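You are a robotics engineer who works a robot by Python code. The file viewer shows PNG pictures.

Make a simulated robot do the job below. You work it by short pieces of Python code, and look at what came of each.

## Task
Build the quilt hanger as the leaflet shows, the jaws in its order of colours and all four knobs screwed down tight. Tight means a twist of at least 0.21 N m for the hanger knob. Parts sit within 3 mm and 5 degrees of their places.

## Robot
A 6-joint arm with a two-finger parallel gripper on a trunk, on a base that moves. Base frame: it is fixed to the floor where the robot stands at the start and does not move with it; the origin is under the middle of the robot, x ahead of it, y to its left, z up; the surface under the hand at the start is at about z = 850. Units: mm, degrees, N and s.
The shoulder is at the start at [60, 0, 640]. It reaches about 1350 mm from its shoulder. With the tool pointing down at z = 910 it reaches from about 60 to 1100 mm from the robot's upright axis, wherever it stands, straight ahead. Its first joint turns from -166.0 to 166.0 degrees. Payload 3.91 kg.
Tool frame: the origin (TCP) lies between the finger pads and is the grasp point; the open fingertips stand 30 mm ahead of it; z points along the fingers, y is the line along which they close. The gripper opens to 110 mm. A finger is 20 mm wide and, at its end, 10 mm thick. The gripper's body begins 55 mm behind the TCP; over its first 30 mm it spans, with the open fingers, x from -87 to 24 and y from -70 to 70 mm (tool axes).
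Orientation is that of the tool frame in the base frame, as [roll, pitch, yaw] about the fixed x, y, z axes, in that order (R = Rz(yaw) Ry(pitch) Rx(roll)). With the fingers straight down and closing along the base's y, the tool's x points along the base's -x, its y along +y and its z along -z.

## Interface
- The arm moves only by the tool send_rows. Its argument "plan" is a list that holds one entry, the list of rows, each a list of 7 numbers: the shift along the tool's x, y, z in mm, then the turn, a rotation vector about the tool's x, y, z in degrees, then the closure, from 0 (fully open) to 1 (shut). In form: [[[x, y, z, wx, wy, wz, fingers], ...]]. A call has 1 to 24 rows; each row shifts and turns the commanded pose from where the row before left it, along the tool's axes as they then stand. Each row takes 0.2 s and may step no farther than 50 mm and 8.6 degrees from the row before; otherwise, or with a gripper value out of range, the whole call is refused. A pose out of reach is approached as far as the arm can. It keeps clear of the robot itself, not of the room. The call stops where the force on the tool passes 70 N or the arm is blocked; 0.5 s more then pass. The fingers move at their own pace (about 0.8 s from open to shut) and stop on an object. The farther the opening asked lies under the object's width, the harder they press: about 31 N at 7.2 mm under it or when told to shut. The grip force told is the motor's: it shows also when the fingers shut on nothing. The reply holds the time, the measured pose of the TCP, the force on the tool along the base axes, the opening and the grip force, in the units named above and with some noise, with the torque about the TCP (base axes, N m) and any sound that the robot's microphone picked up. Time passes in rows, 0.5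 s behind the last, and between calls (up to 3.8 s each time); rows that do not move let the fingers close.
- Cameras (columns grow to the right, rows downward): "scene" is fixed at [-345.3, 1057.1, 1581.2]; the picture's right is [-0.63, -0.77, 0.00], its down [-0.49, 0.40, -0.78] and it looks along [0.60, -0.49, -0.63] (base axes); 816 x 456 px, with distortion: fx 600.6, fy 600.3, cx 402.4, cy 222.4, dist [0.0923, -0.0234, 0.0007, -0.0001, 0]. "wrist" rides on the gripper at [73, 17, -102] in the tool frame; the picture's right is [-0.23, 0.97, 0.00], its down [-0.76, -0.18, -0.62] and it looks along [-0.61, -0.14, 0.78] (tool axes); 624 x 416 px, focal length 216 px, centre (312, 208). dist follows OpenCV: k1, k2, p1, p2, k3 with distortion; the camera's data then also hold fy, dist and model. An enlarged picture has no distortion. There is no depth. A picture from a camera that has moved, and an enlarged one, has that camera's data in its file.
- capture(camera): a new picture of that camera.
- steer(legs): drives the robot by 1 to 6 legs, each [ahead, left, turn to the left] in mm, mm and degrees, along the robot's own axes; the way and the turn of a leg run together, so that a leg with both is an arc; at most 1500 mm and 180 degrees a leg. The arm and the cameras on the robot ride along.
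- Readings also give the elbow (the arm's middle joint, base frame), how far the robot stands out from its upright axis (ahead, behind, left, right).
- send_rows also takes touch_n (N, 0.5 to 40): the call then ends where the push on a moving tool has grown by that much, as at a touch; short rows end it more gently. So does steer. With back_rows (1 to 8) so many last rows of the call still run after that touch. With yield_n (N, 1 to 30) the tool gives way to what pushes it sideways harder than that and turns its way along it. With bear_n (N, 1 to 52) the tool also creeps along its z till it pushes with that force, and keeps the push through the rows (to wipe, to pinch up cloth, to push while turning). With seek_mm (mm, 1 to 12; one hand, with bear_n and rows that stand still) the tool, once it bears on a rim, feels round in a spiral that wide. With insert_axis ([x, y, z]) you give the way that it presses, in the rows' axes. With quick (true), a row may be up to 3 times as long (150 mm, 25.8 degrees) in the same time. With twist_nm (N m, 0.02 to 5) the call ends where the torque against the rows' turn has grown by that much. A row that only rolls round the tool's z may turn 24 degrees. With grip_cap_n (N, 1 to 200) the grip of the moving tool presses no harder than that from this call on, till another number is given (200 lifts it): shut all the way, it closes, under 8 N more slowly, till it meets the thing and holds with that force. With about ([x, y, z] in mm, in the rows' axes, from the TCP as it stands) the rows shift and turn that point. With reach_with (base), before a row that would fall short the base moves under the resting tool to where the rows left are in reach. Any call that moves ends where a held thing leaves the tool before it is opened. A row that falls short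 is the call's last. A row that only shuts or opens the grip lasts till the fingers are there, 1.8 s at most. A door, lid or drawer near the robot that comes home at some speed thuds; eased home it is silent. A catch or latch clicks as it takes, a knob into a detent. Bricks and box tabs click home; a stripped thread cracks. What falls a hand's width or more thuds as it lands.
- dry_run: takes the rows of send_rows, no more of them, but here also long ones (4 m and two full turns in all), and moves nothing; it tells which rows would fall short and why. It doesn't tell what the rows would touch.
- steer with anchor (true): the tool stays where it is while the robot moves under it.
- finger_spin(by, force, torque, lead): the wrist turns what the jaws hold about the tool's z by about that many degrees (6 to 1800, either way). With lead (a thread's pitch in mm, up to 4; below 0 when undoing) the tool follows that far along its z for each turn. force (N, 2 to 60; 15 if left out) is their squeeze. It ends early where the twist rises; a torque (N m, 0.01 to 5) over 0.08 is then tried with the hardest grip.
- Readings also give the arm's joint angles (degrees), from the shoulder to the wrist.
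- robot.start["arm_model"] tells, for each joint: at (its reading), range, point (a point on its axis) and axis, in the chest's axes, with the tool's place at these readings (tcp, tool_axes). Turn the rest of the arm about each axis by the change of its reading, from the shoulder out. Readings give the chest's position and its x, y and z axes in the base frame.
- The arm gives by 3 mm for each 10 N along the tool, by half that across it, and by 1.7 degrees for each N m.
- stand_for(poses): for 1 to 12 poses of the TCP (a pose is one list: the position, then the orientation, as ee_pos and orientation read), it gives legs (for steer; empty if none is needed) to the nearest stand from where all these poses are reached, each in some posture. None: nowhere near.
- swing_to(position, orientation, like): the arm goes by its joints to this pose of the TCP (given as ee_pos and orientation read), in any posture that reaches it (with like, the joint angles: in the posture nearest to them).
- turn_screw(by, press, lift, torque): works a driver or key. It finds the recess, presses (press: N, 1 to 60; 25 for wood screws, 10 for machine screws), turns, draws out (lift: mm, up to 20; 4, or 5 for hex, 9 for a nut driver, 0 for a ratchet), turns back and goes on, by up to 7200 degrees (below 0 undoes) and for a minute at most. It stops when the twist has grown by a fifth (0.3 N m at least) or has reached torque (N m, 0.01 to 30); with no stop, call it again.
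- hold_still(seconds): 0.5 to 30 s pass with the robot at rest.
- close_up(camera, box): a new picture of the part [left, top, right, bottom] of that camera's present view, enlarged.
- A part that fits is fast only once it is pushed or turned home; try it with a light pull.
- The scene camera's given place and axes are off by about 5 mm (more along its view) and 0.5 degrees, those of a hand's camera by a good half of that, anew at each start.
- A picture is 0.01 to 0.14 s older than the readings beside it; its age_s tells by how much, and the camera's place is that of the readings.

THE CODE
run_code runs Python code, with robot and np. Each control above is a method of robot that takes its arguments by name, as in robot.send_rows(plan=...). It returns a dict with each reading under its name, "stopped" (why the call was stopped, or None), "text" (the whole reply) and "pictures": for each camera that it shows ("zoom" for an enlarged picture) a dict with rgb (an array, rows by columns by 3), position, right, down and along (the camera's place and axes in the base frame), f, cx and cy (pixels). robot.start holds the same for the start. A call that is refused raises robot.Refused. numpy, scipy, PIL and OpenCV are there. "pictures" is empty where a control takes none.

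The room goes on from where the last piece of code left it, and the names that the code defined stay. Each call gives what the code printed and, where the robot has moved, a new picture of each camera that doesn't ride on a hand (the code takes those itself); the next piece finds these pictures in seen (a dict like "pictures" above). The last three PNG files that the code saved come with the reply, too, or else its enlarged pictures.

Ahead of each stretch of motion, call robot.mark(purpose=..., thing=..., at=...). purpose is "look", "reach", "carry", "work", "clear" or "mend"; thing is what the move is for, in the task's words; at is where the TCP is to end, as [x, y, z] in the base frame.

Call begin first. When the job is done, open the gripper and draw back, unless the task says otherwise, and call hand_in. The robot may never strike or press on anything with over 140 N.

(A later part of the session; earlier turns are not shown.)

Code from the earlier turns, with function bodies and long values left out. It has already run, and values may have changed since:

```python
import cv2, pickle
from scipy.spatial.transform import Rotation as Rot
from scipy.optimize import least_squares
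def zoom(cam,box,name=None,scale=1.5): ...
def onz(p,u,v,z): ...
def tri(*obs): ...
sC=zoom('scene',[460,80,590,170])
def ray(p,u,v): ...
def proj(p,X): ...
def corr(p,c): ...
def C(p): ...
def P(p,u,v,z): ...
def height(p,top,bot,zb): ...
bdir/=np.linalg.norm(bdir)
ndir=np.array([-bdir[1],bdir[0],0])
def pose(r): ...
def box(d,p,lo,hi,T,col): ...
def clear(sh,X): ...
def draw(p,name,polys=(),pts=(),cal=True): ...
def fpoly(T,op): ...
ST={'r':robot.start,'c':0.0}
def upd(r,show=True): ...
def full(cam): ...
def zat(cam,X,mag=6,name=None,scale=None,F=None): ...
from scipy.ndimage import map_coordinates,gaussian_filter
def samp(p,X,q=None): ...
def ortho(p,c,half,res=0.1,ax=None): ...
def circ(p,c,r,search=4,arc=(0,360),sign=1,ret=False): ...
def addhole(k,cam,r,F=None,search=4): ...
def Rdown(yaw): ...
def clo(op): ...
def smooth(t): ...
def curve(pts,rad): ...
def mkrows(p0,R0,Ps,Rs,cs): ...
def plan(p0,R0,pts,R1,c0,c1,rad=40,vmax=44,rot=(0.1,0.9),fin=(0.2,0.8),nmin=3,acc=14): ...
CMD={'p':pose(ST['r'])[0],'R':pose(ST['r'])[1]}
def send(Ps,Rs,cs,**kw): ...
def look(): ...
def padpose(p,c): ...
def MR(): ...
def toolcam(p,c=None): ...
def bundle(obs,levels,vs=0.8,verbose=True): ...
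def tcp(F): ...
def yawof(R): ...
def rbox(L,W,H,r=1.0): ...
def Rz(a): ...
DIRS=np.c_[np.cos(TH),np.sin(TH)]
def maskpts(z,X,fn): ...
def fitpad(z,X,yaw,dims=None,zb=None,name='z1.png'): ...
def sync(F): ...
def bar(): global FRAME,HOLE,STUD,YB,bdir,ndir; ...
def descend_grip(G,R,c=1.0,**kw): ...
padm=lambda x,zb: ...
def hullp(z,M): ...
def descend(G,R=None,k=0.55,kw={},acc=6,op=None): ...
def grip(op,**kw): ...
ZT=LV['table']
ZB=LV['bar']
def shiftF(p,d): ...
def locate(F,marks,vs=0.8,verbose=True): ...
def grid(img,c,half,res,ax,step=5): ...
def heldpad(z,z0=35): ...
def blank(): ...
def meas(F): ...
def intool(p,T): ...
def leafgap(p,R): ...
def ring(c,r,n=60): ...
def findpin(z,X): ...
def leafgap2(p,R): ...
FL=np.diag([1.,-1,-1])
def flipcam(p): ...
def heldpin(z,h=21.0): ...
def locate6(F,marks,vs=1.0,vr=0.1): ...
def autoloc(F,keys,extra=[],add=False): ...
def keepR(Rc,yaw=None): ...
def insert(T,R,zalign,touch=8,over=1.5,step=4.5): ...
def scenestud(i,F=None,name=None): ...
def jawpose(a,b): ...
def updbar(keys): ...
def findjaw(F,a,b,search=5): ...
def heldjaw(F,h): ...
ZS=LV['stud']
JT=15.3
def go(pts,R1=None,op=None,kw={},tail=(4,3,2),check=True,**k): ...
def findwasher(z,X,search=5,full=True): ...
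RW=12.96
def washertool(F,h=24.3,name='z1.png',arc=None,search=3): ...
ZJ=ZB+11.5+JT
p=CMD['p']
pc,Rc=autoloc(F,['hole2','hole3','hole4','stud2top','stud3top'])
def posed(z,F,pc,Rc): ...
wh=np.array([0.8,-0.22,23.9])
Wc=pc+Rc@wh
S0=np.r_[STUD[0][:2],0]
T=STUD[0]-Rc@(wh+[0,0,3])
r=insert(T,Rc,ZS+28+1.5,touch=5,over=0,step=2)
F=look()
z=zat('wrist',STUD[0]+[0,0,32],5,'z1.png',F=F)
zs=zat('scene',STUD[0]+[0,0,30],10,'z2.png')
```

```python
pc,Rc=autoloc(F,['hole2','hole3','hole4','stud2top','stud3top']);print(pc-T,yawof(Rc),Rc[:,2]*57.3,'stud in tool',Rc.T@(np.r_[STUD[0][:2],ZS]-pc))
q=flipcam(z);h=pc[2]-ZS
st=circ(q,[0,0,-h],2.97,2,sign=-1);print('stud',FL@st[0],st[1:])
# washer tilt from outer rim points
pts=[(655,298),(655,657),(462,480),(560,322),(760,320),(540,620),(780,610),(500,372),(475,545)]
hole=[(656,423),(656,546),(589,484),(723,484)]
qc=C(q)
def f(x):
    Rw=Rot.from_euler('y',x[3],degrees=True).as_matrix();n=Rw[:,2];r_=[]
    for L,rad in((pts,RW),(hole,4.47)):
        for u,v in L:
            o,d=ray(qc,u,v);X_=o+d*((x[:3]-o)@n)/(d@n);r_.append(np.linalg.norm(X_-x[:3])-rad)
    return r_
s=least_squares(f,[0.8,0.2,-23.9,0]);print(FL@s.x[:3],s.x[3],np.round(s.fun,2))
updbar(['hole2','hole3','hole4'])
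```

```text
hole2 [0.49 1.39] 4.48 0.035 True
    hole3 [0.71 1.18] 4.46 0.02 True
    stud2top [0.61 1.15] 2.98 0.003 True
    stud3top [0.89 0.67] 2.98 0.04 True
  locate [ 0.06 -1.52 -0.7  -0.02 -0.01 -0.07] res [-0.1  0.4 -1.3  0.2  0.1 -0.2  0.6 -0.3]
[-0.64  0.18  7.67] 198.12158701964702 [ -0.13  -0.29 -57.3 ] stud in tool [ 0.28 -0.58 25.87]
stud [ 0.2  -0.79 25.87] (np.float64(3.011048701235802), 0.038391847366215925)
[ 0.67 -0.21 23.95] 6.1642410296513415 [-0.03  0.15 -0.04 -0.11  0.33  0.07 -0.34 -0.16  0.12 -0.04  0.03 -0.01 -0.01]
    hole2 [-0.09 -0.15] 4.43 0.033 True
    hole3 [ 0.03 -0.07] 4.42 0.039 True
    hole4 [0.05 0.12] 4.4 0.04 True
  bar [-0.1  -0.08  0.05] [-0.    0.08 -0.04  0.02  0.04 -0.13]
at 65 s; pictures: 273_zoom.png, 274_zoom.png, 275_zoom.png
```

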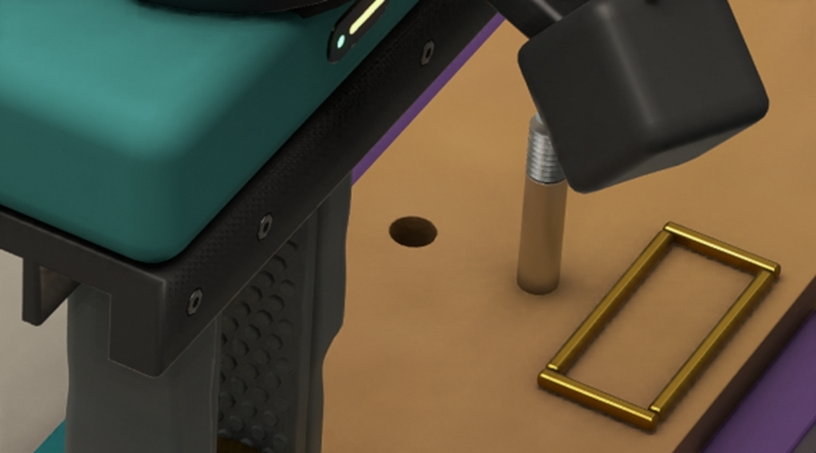

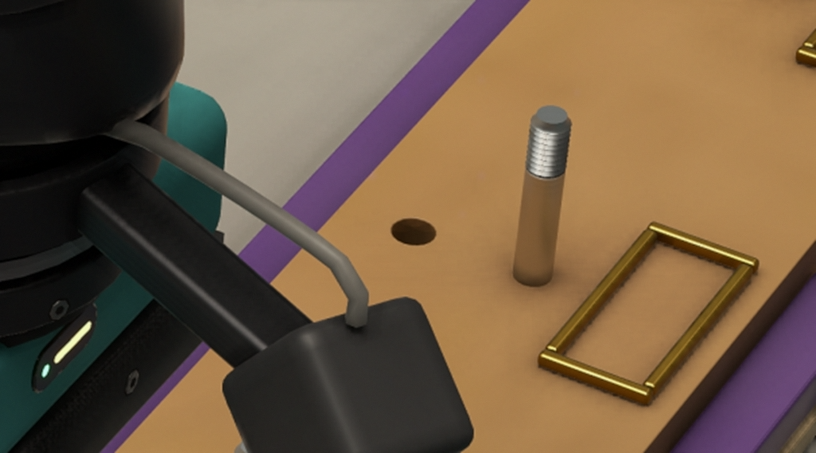

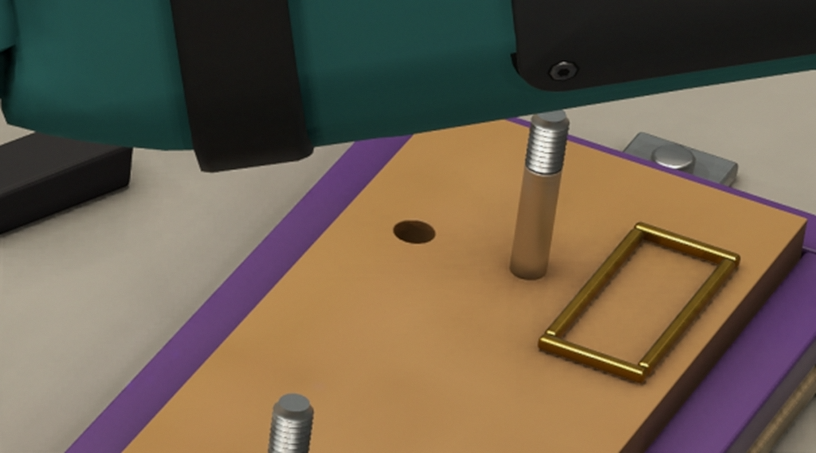

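```python
CMD['p'],CMD['R']=pc,Rc
A=pc+Rc@np.array([-0.45,-0.45,0]);A[2]=pc[2]
Ps=[A-[0,0,a] for a in(0.2,1.5,3.5,5.5,pc[2]-ZJ-30.6)]
r=send(Ps,[Rc]*5,[ST['c']]*5,touch_n=7)
F=look();print(meas(F)[0][2]-T[2])
z=zat('wrist',STUD[0]+[0,0,32],5,'z1.png',F=F)
zs=zat('scene',STUD[0]+[0,0,30],10,'z2.png')
```

```text
t 66.7 pos [190.7, 566.1, 932.2] ori [-179.9, -0.2, -161.8] F [-0.4, -2.1, 6.2] T [-0.01, -0.04, 0.0] op 25.4 gf 18.6 stop: None
  rows 5 meas-cmd [-1.16  2.49  2.98] [0.14 0.03 0.08]
   ["joints allow a turn about the tool's z of: [140.0, -200.0]"]
  mount [  73.35   16.03 -102.37] [-0.12 -0.16  0.09]
3.4247873795935675
at 67 s; pictures: scene, z1.png, z2.png
```

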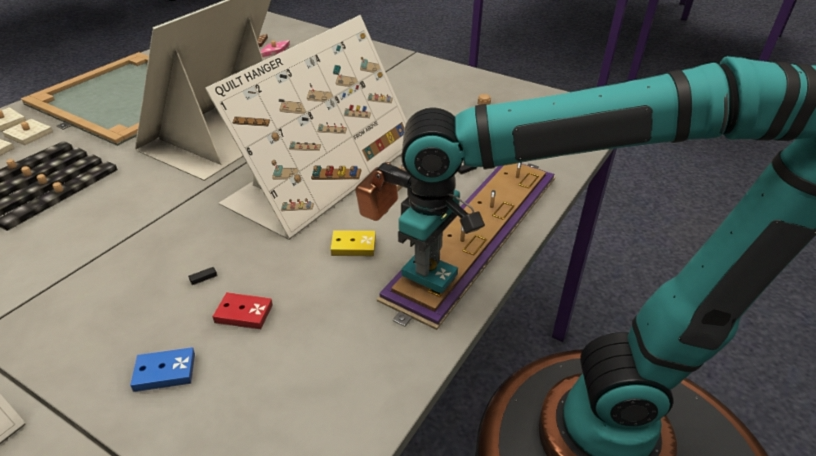

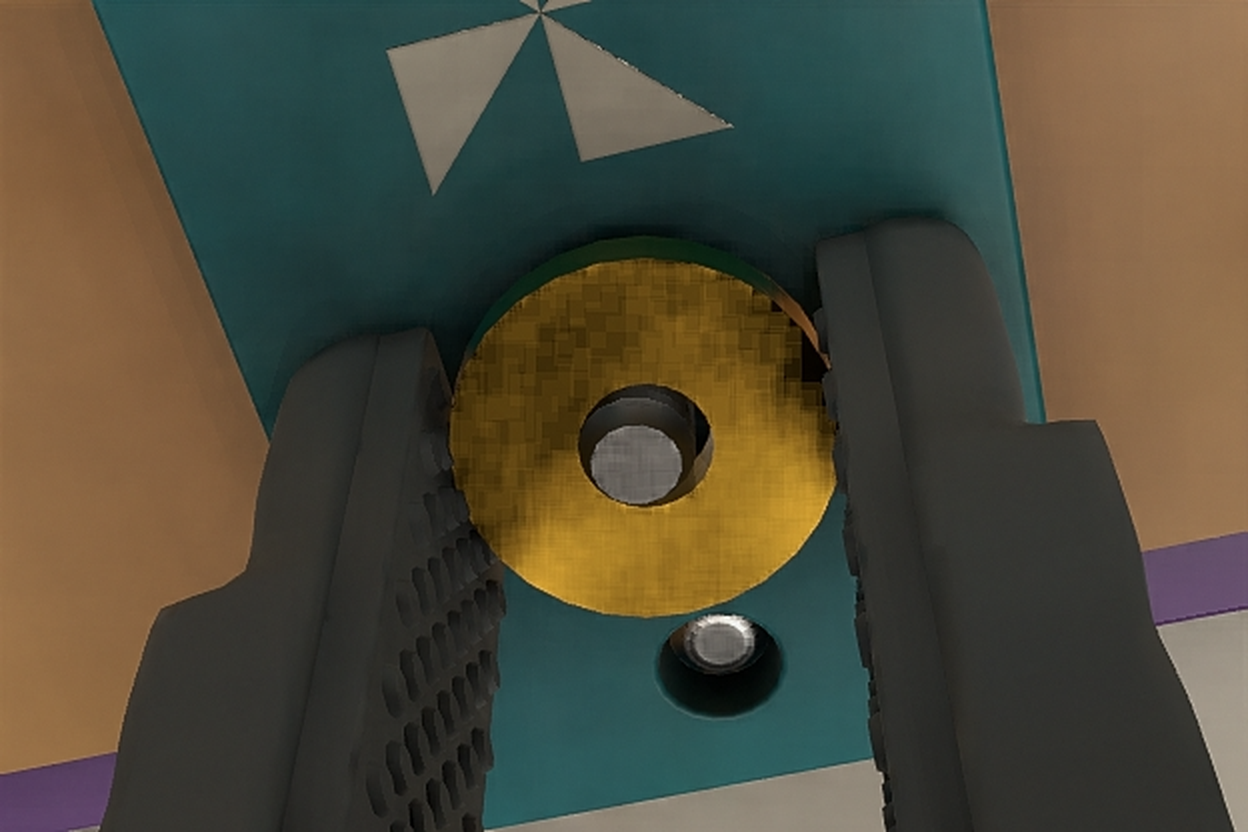

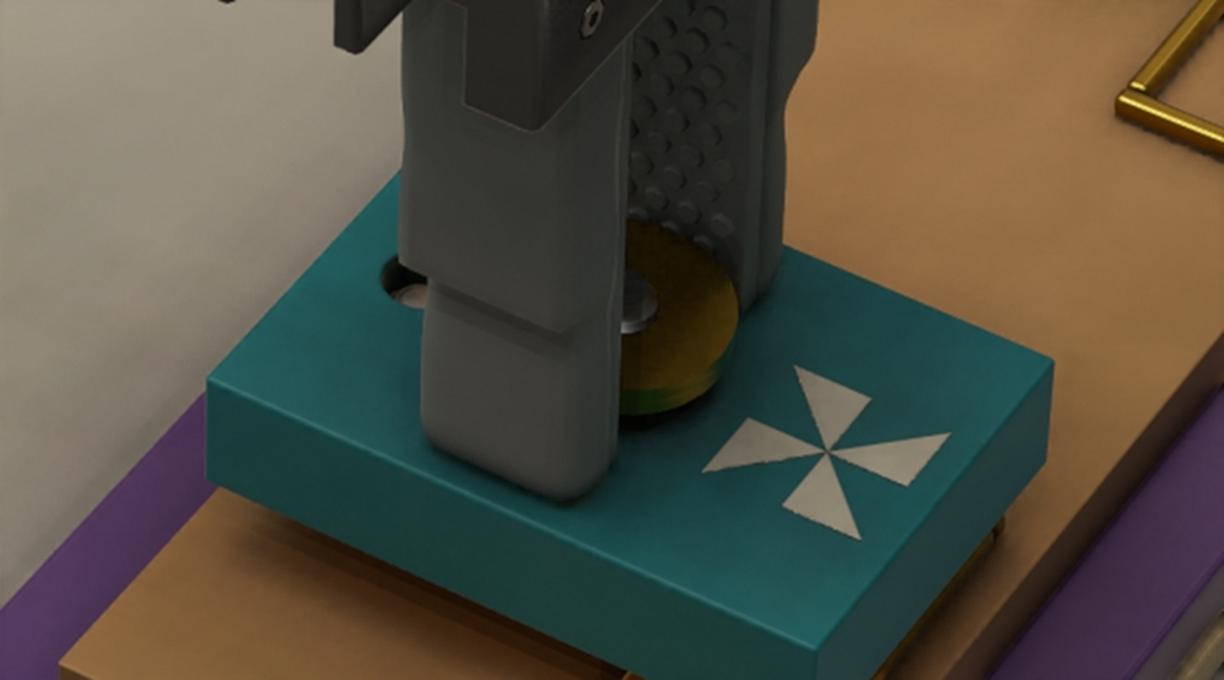

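```python
robot.mark(purpose='clear',thing='washer',at=[float(CMD['p'][0]),float(CMD['p'][1]),965])
r=grip(36)
F=look();print(meas(F)[0][2]-ZJ)
z=zat('wrist',STUD[0]+[0,0,32],5,'z1.png',F=F)
zs=zat('scene',STUD[0]+[0,0,30],10,'z2.png')
zk=zoom('scene',[500,85,600,160],'z3.png');zk['view']='S'
```

```text
t 68.0 pos [190.6, 566.5, 932.3] ori [-179.8, -0.4, -161.8] F [0.2, -0.6, 0.3] T [0.02, -0.01, 0.02] op 35.8 gf 0.0 stop: None
  rows 1 meas-cmd [-1.26  2.89  3.08] [-0.02  0.18  0.08]
   ['mean force: [-0.09, -0.4, 0.06]', "joints allow a turn about the tool's z of: [140.0, -200.0]"]
  mount [  73.78   15.66 -103.54] [-0.15 -0.11 -0.01]
34.548063934831134
at 68 s; pictures: scene, z1.png, z2.png, z3.png
```

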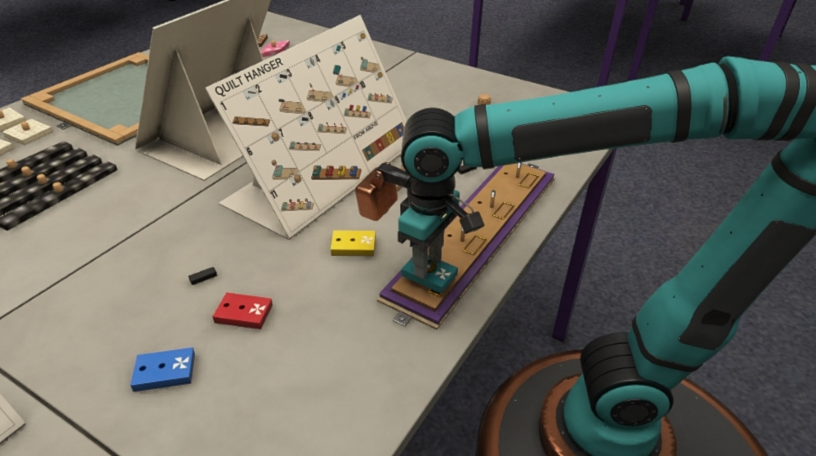

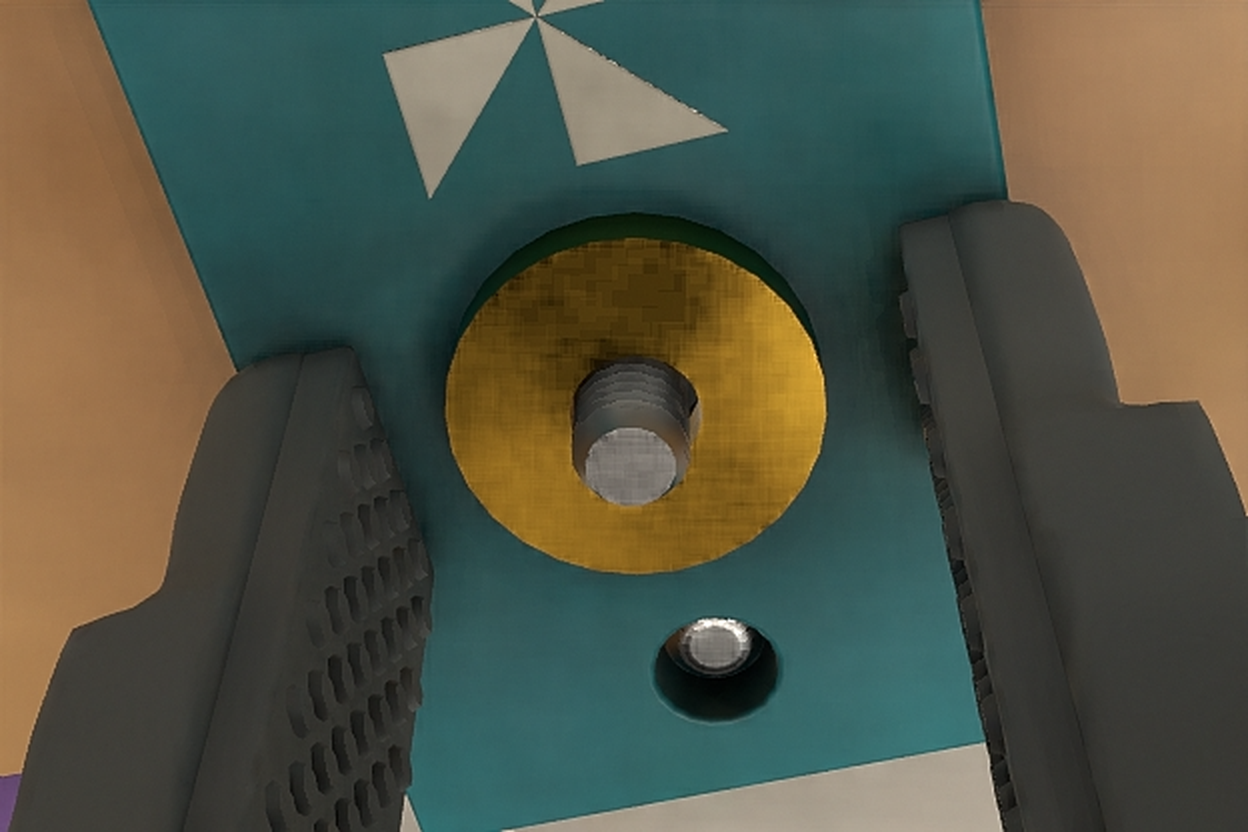

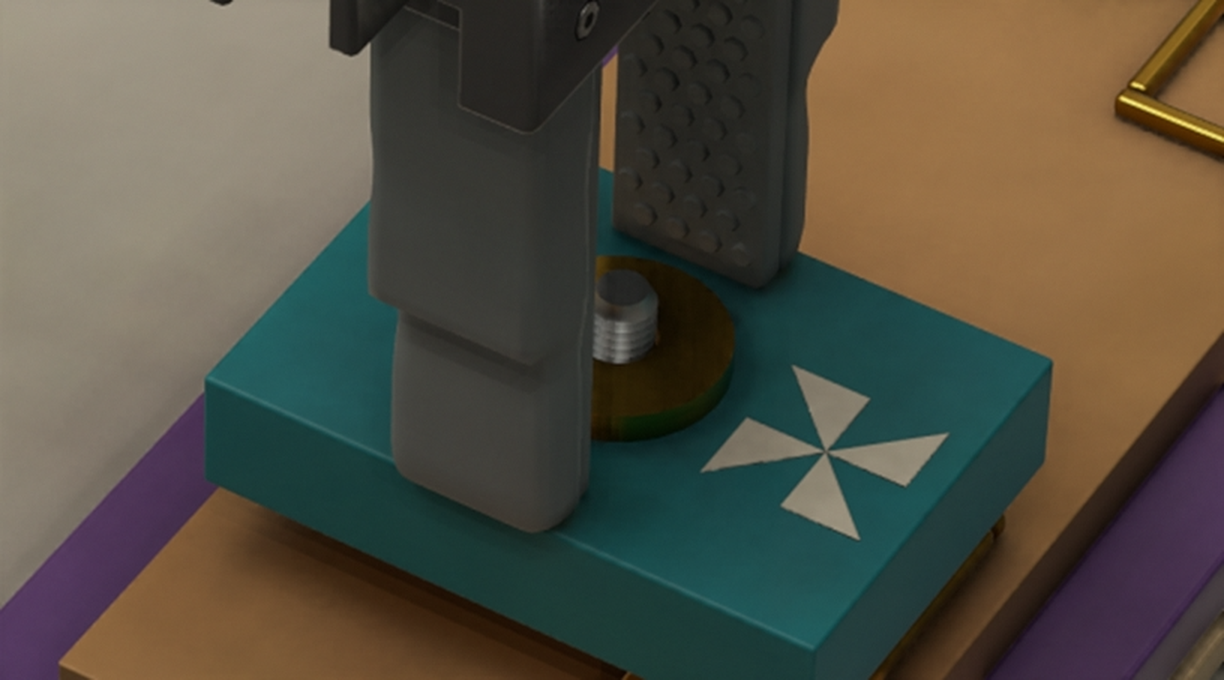

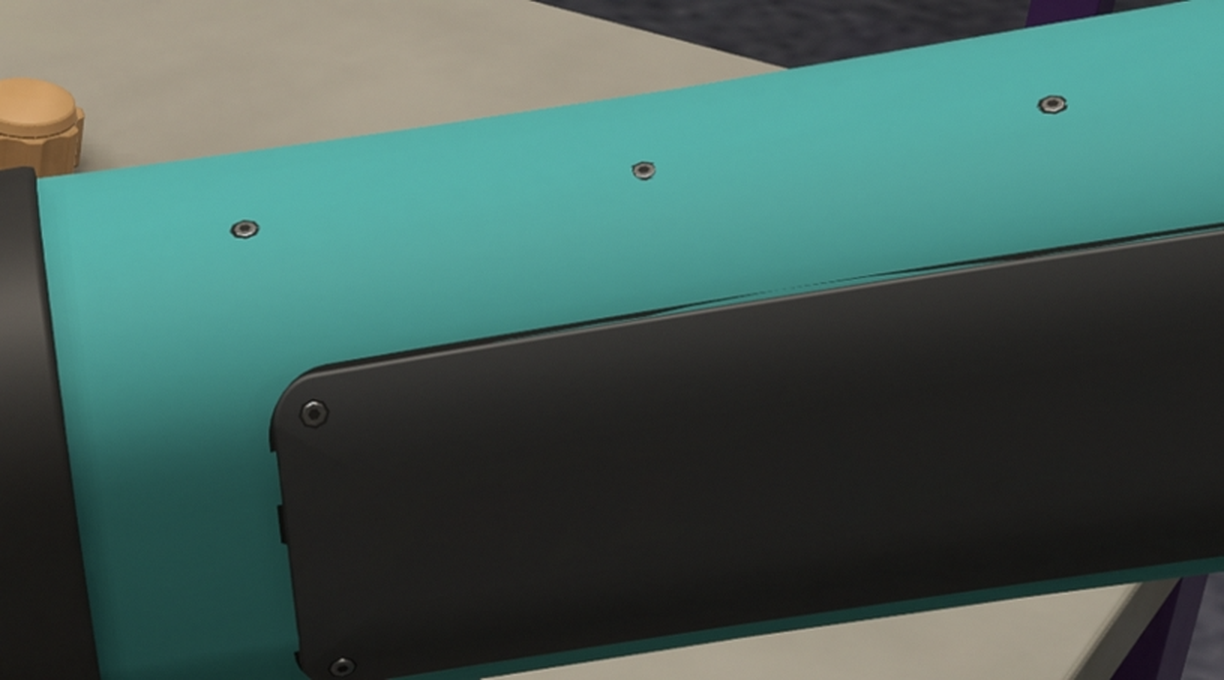

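```python
pc,Rc=autoloc(F,['hole2','hole3','hole4','stud2top','stud3top']);zp_=posed(z,F,pc,Rc)
print('star',onz(zp_,536,17,ZJ),'stud',onz(zp_,630,467,ZS),STUD[0],'scene star',P(zs,825,451,ZJ))
KN={n:P(sC,*px,870.5) for n,px in dict(A=(830,428),B=(936,209),C=(646,192),D=(309,124)).items()};print(KN)
CMD['p'],CMD['R']=pc,Rc
X=KN['A'];H=np.r_[X[:2],ZT+34+33]
robot.mark(purpose='reach',thing='knob',at=[float(X[0]),float(X[1]),float(ZT+34)])
r=go([np.r_[pc[:2],975],np.r_[X[:2],975],H],Rdown(YB),op=52,rad=[(28,45),(60,40)],fin=(0.3,0.75),acc=14)
F=look();print(tcp(F)[0]-CMD['p'])
z=zat('wrist',X-[0,0,8],4,'z1.png',F=F)
zs=zat('scene',STUD[0]+[0,0,30],10,'z2.png')
zk=zat('scene',X-[0,0,8],12,'z3.png')
```

```text
hole2 [ 0.03 -0.43] 4.5 0.034 True
    hole3 [ 0.58 -1.13] 4.48 0.035 True
    stud2top [ 0.15 -0.91] 3.0 0.002 True
    stud3top [-2.98  1.52] 2.74 0.36 False
  locate [ 0.94  0.24 -0.95 -0.01  0.01 -0.11] res [-1.2  0.4 -0.3 -0.6  1.2  0.1]
star [166.09 555.54 898.62] stud [191.04 563.52 910.73] [191.12 563.38 871.87] scene star [166.86 554.29 898.62]
{'A': array([363.86,  34.74, 870.5 ]), 'B': array([ 432.41, -100.26,  870.5 ]), 'C': array([499.58, -34.85, 870.5 ]), 'D': array([602.86,  17.74, 870.5 ])}
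  leaflet gap 202 rows 21
t 72.6 pos [362.9, 34.4, 911.7] ori [180.0, 0.4, -162.0] F [-0.1, -0.7, 0.2] T [-0.01, -0.02, 0.01] op 52.1 gf 0.0 stop: None
  rows 21 meas-cmd [-0.96 -0.34 -3.88] [ 0.12 -0.38 -0.28]
   ["joints allow a turn about the tool's z of: [220.0, -120.0]"]
  mount [  73.66   16.39 -102.92] [-0.14 -0.06  0.07]
[-1.37 -1.2  -3.26]
at 73 s; pictures: scene, z1.png, z2.png, z3.png
```

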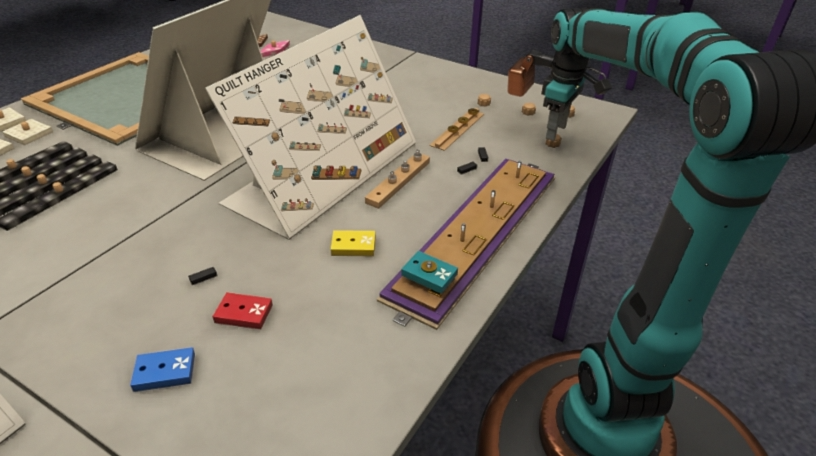

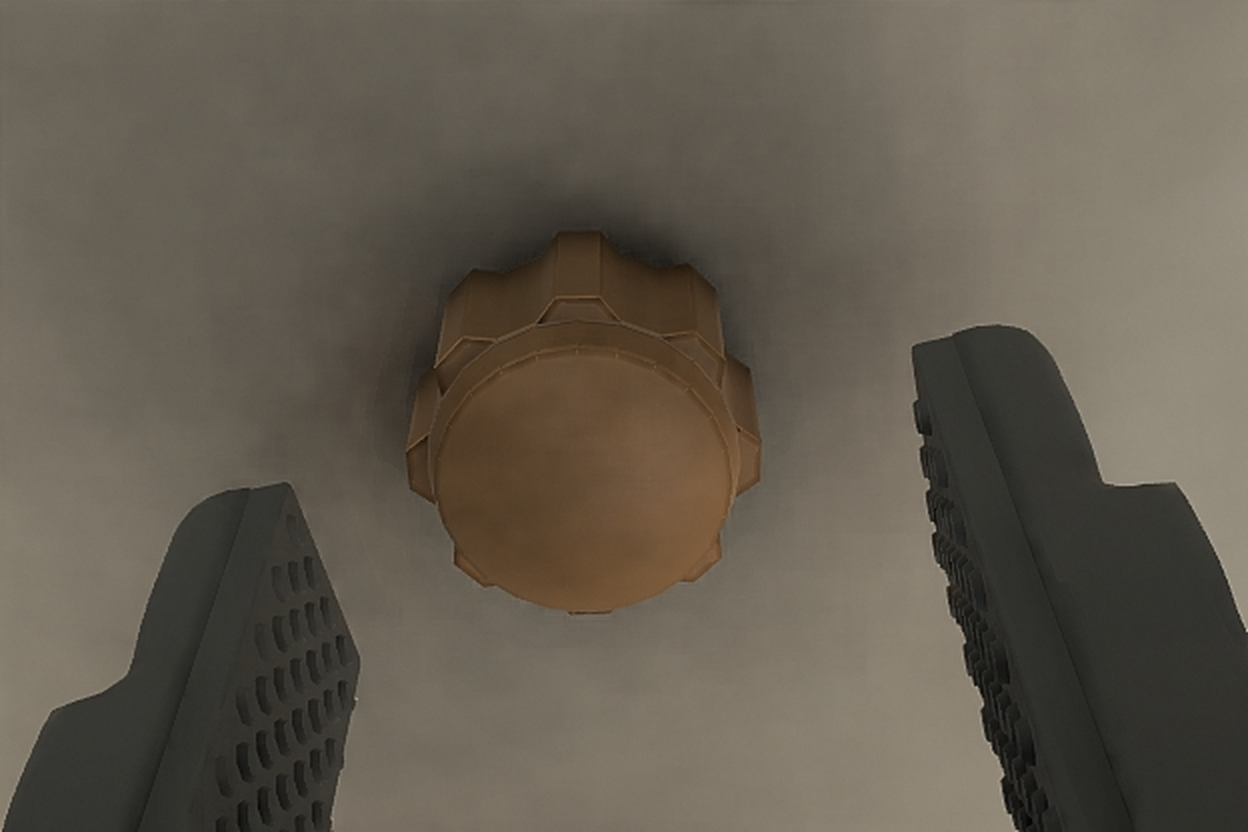

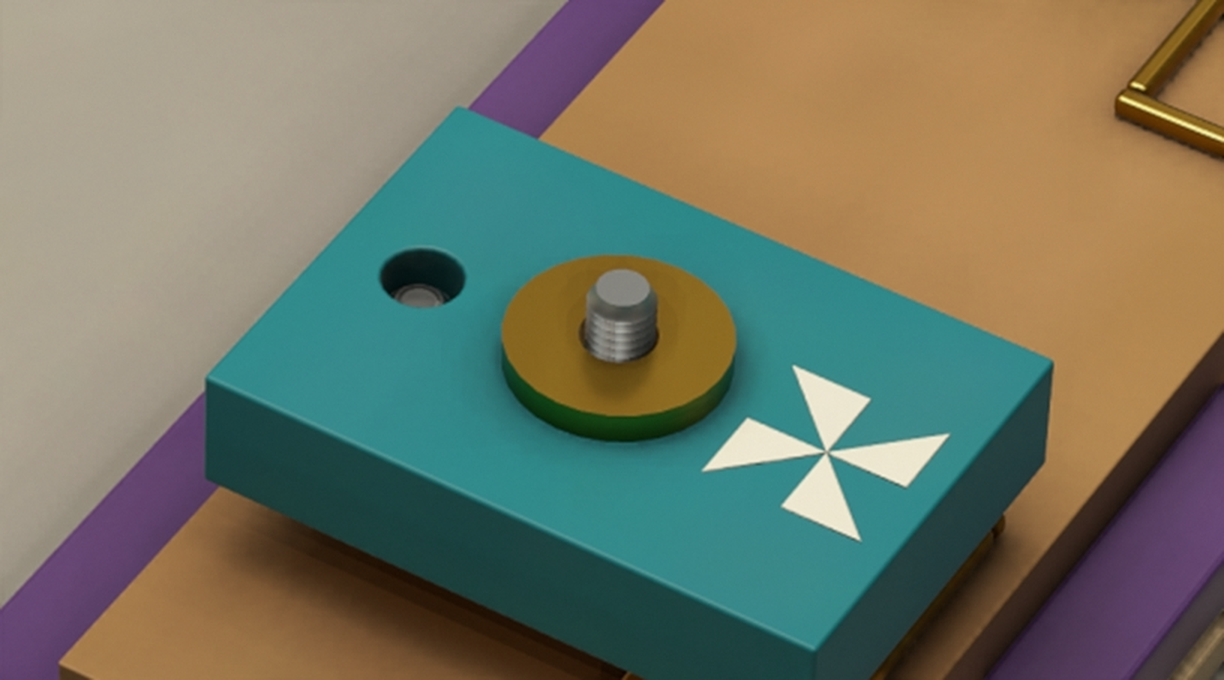

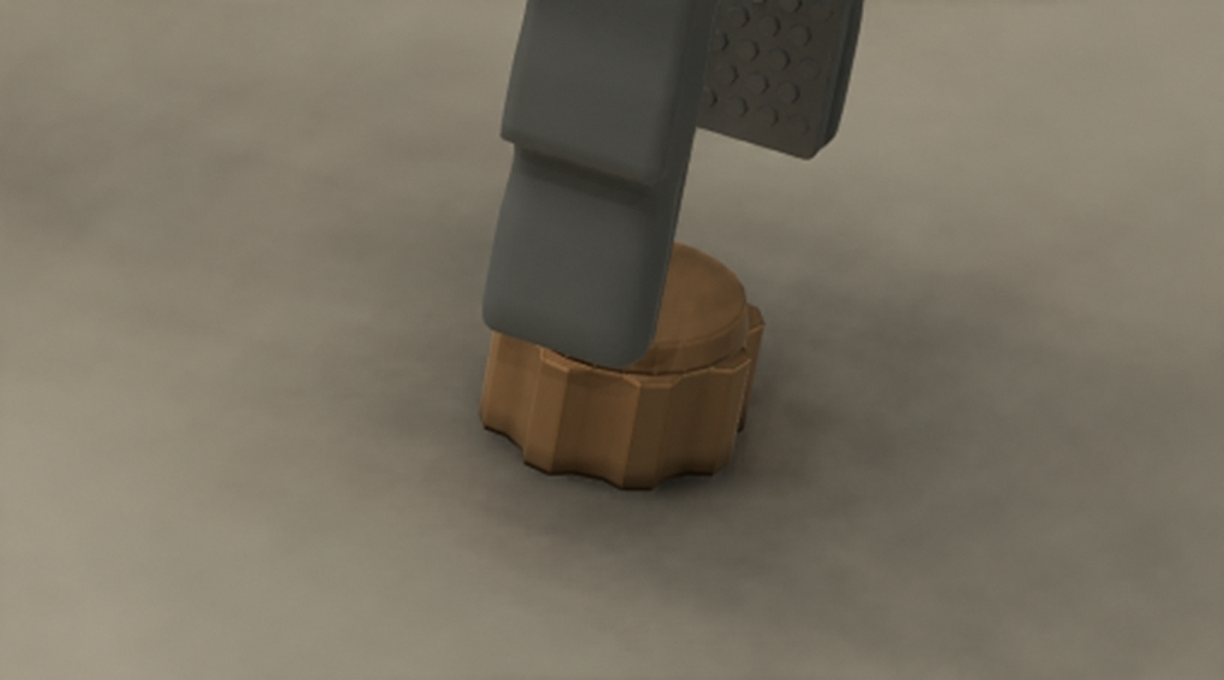

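```python
def knobm(x,d):
    R_,a,h,rc,hc=d
    ang=np.radians([x[2]+45*k+s*a for k in range(8) for s in(-1,1)]);U=np.c_[np.cos(ang),np.sin(ang),0*ang]
    return np.r_[U*R_,U*R_+[0,0,h],ring([0,0,hc],rc,48)]+[x[0],x[1],x[3]]
def fitknob(z,X,d=None,zb=None,name='z1.png',q=None):
    zb=ZT if zb is None else zb;q=C(z)
    pts=maskpts(z,X,lambda im:(im[...,0]>1.55*im[...,2])&(im[...,0]>25));h=(pts@DIRS.T).max(0)+0.5
    best=None
    for ph in(0,15,30):
        f=lambda x:(proj(q,knobm([*x[:3],zb],d if d is not None else x[3:]))@DIRS.T).max(0)-h
        s=least_squares(f,[X[0],X[1],ph]+([] if d is not None else [18,7,16,15,20]),loss='soft_l1')
        if best is None or s.cost<best.cost: best=s
    s=best;M=knobm([*s.x[:3],zb],d if d is not None else s.x[3:]);draw(z,name,[(hullp(z,M),'red')],[(m,'lime') for m in M[:32]])
    print('knob',s.x,'rms',np.sqrt(np.mean(s.fun**2)).round(2));return s.x
xk=fitknob(z,X-[0,0,4])
print(tcp(F)[0],meas(F)[0])
print('scene stud',circ(zs,np.r_[STUD[0][:2],ZS],2.97,1.5,sign=0),'washer',circ(zs,np.r_[STUD[0][:2],ZJ+4],RW,1.5,sign=0),'endhole',circ(zs,np.r_[HOLE[0][:2],ZJ],4.85,1.5,sign=1),HOLE[0])
zs_st1=zs
```

```text
knob [368.11  30.86  28.35  17.09  16.09  15.74  14.86  18.52] rms 0.37
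[362.49  33.53 912.33] [362.63  33.84 912.11]
scene stud (array([191.27, 563.15, 910.73]), np.float64(2.98862455181437), 0.0007588884741207558) washer (array([192.19, 562.58, 902.62]), np.float64(13.035089966924597), 0.036011910314582174) endhole (array([216.22, 570.79, 898.62]), np.float64(4.837355853119502), 0.035725564136585675) [215.9  571.57 871.87]
at 73 s; pictures: z1.png
```

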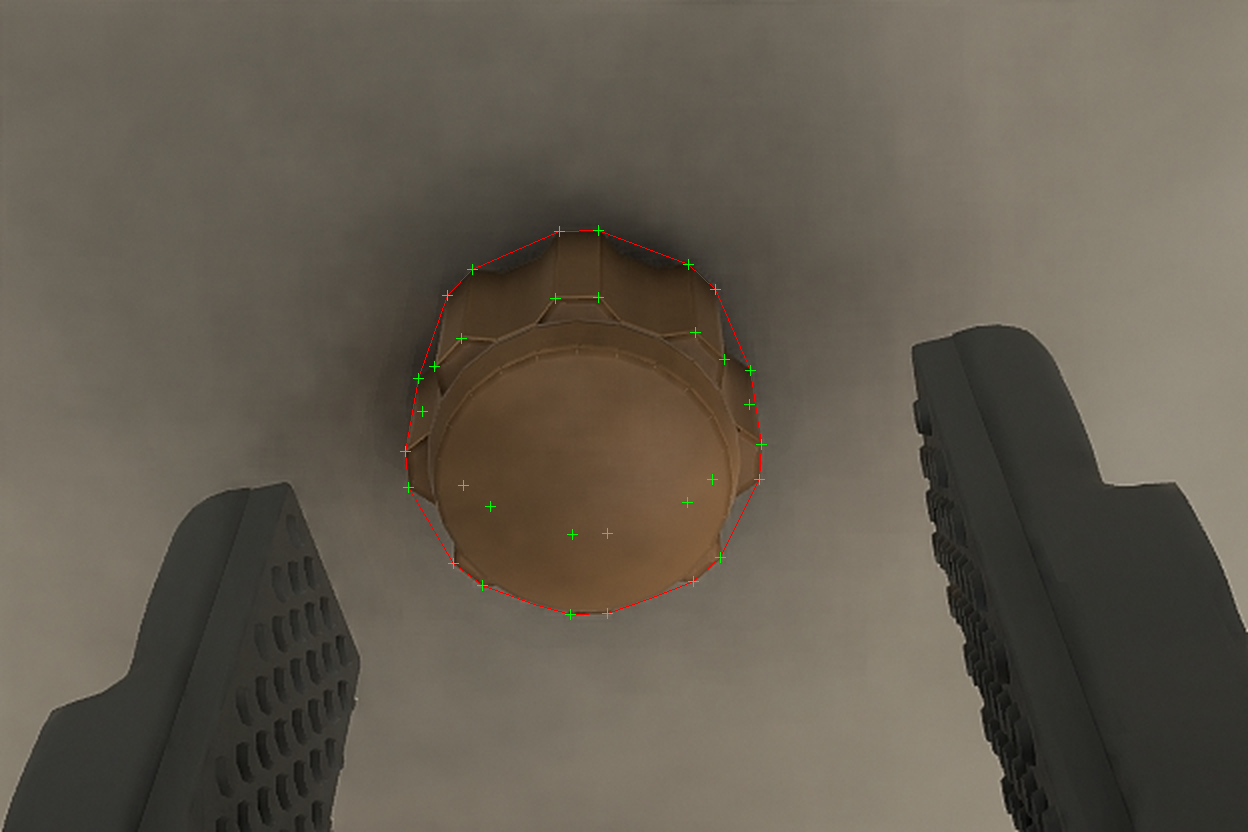

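```python
KD=(17.09,16.09,15.74,14.86,18.52);ZJ=899.5
def knobyaw(ph,near): return near+((ph+90-near+22.5)%45-22.5)
sync(F);yaw=knobyaw(xk[2],YB);G=np.r_[xk[:2],ZT+34];print(yaw)
def descend(G,R=None,k=0.55,kw={},acc=6,op=None,rot=(0,0.6)):
    R=CMD['R'] if R is None else R
    return send(*plan(CMD['p'],CMD['R'],[np.r_[G[:2],G[2]+k*(CMD['p'][2]-G[2])],G],R,ST['c'],ST['c'] if op is None else clo(op),rad=10,rot=rot,fin=(0,0.4),acc=acc,nmin=3),**kw)
r=descend(G,Rdown(yaw),kw=dict(touch_n=4),acc=4.5)
F=look();print(tcp(F)[0]-CMD['p'])
z=zat('wrist',G-[0,0,24],4,F=F);xk2=fitknob(z,np.r_[xk[:2],ZT+16],KD,name='z1.png');p,R=tcp(F);print('in tool',R.T@(np.r_[xk2[:2],ZT]-p))
if r['stopped'] is None:
    r=grip(22);F=look();z=zat('wrist',G-[0,0,24],4,'z2.png',F=F)
```

```text
208.34621807063013
t 74.5 pos [368.3, 30.5, 881.6] ori [179.8, 0.3, -151.6] F [-0.9, 0.4, 0.0] T [0.01, 0.02, -0.02] op 52.1 gf 0.1 stop: None
  rows 5 meas-cmd [ 0.19 -0.36 -0.98] [ 0.32 -0.17  0.05]
   ["joints allow a turn about the tool's z of: [230.0, -110.0]"]
  mount [  73.42   17.27 -102.63] [-0.19 -0.07  0.01]
[-0.32 -0.23 -0.64]
knob [367.59  31.77  28.4 ] rms 1.07
in tool [-0.18  0.97 33.36]
t 75.0 pos [368.5, 30.5, 881.2] ori [179.8, 0.3, -151.6] F [-0.2, 0.6, 0.0] T [0.03, -0.03, -0.03] op 31.5 gf 28.4 stop: None
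  rows 1 meas-cmd [ 0.39 -0.36 -1.38] [ 0.32 -0.17  0.05]
   ['mean force: [0.54, 0.03, 0.19]', "joints allow a turn about the tool's z of: [230.0, -110.0]"]
  mount [  73.42   17.27 -102.73] [-0.25 -0.04  0.01]
at 75 s; pictures: scene, z1.png, z2.png
```

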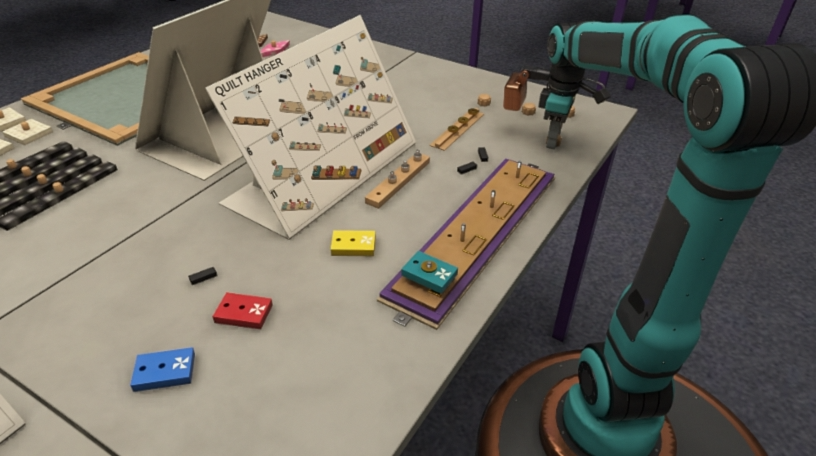

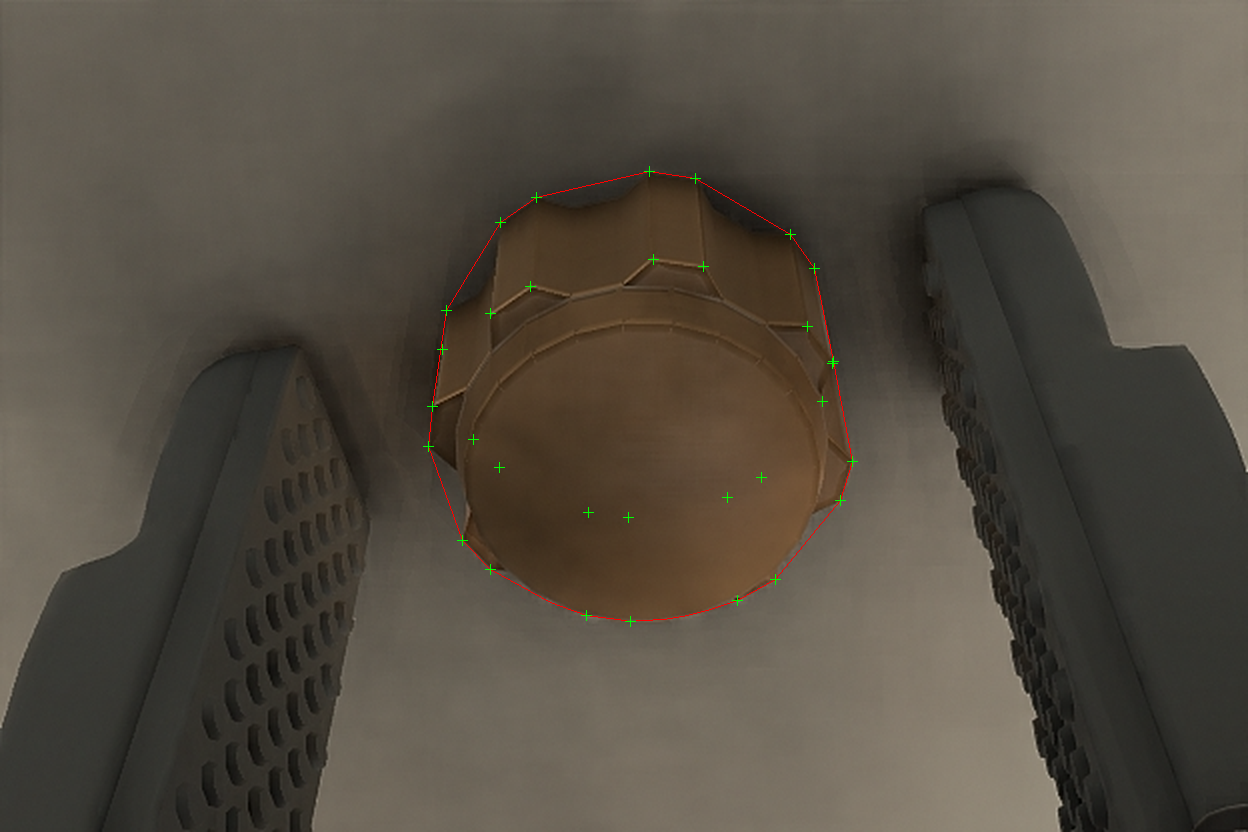

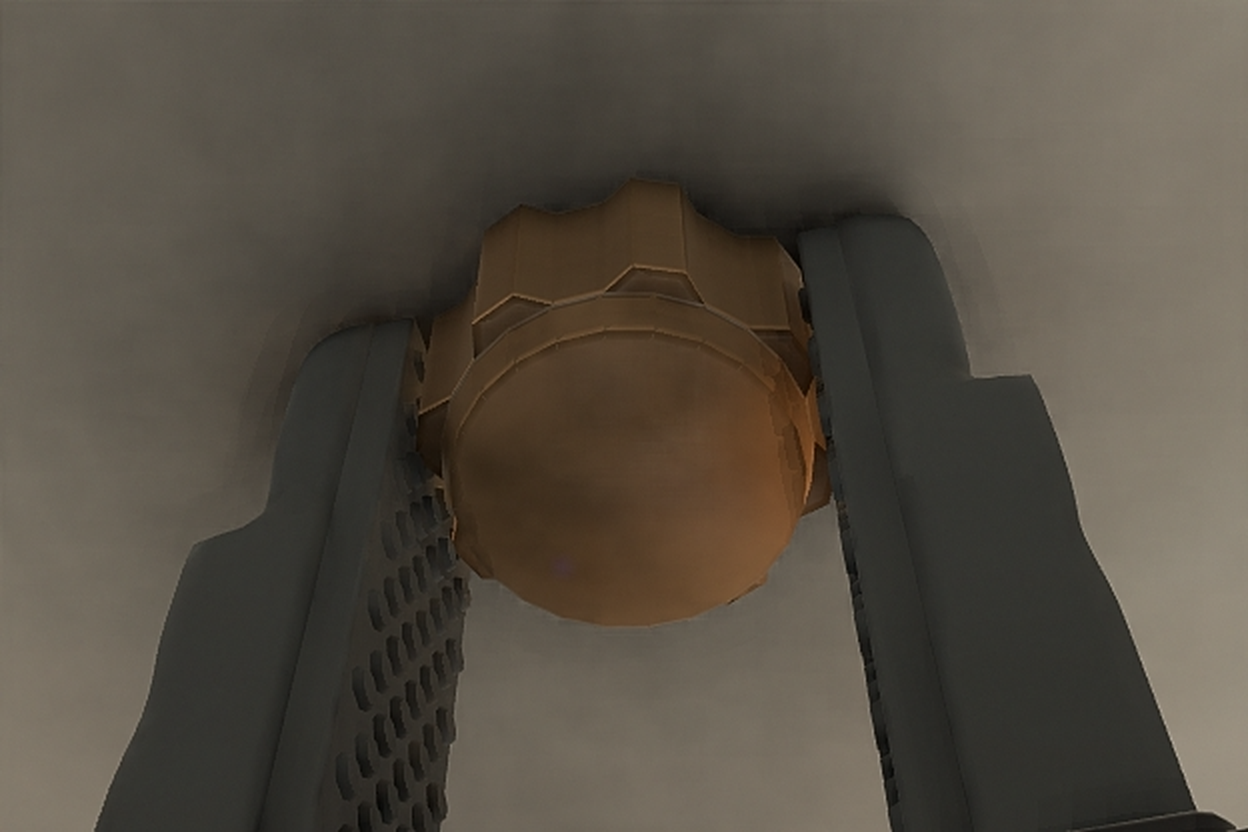

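```python
def heldknob(z,h=33.2,name='z1.png'):
    """front outline of the lower ribs and far outline of the cap"""
    q=flipcam(z);qc=C(q);s_=z['scale']
    im=cv2.resize(z['rgb'],None,fx=s_,fy=s_,interpolation=cv2.INTER_CUBIC).astype(float)
    g=gaussian_filter(im.sum(-1),1.0)
    def edges(x):
        R_,a,hh,rc,hc=KD;out=[]
        for k in(-1,0):
            ph=x[2]+22.5+45*k
            e=np.array([[np.cos(t),np.sin(t),0] for t in np.radians([ph-6.4,ph+6.4])])*R_
            for t in np.linspace(.1,.9,6): out.append(e[0]*(1-t)+e[1]*t+[0,0,hh])
        return np.array(out)+[x[0],x[1],-h]
    best=None
    for dx in np.arange(-2.5,2.51,0.05):
        for dy in np.arange(-0.2,0.61,0.2):
            uv=proj(qc,edges([dx,dy,0]));v=map_coordinates(g,[uv[:,1],uv[:,0]],order=1)-0.5*(map_coordinates(g,[uv[:,1]-3,uv[:,0]],order=1)+map_coordinates(g,[uv[:,1]+3,uv[:,0]],order=1))
            if best is None or v.mean()>best[0]: best=(v.mean(),dx,dy)
    M=knobm([best[1],0.25,0,-h],KD);draw(q,name,[(ring([best[1],0.25,-h+KD[4]],KD[3]),'red')],[(m,'lime') for m in M[:32]])
    print('held knob',best);return np.array([best[1],-0.25,h])
hk=heldknob(z,33.2,'z3.png')
T=np.r_[STUD[0][:2],ZJ+4+33.2]
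robot.mark(purpose='carry',thing='knob',at=list(map(float,T)))
p=CMD['p']
r=go([np.r_[p[:2],982],np.r_[T[:2],982],np.r_[T[:2],ZS+33.2+9]],Rdown(YB),rad=[(70,70),(50,20)],acc=14)
F=look();print(tcp(F)[0]-CMD['p'])
pc,Rc=autoloc(F,['hole2','hole3','hole4','stud2top','stud3top']);print(pc-CMD['p'],yawof(Rc),Rc[:,2]*57.3)
z=zat('wrist',pc+Rc@[0,0,33],4,F=F);hk=heldknob(z,33.2)
zs=zat('scene',STUD[0]+[0,0,40],10,'z2.png')
```

```text
held knob (np.float64(79.59203924848372), np.float64(-0.5000000000000071), np.float64(0.2))
  leaflet gap 204 rows 21
t 79.6 pos [190.4, 564.4, 953.9] ori [180.0, -0.1, -161.6] F [-0.1, -0.2, -0.3] T [0.01, -0.03, -0.01] op 31.5 gf 29.1 stop: None
  rows 21 meas-cmd [-0.72  1.02  0.97] [-0.03  0.09  0.12]
   ["joints allow a turn about the tool's z of: [140.0, -200.0]"]
  mount [  73.52   15.23 -103.57] [-0.18  0.01 -0.06]
[-0.76 -0.7   2.17]
    hole2 [ 0.36 -0.24] 4.48 0.031 True
    hole3 [ 0.72 -0.51] 4.47 0.038 True
    hole4 [ 1.03 -0.75] 4.43 0.04 True
    stud2top [ 0.4  -0.52] 2.99 0.007 True
    stud3top [-3.05  3.69] 3.38 0.25 False
  locate [ 0.19  0.34 -0.47 -0.01  0.01 -0.11] res [-0.7  0.2 -0.3 -0.2 -0.  -0.2  1.   0.1]
[-0.58 -0.51  1.69] 198.39135983482927 [ -0.16  -0.04 -57.3 ]
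held knob (np.float64(80.70887251859695), np.float64(-0.6500000000000066), np.float64(0.2))
at 80 s; pictures: scene, z3.png, z1.png, z2.png
```

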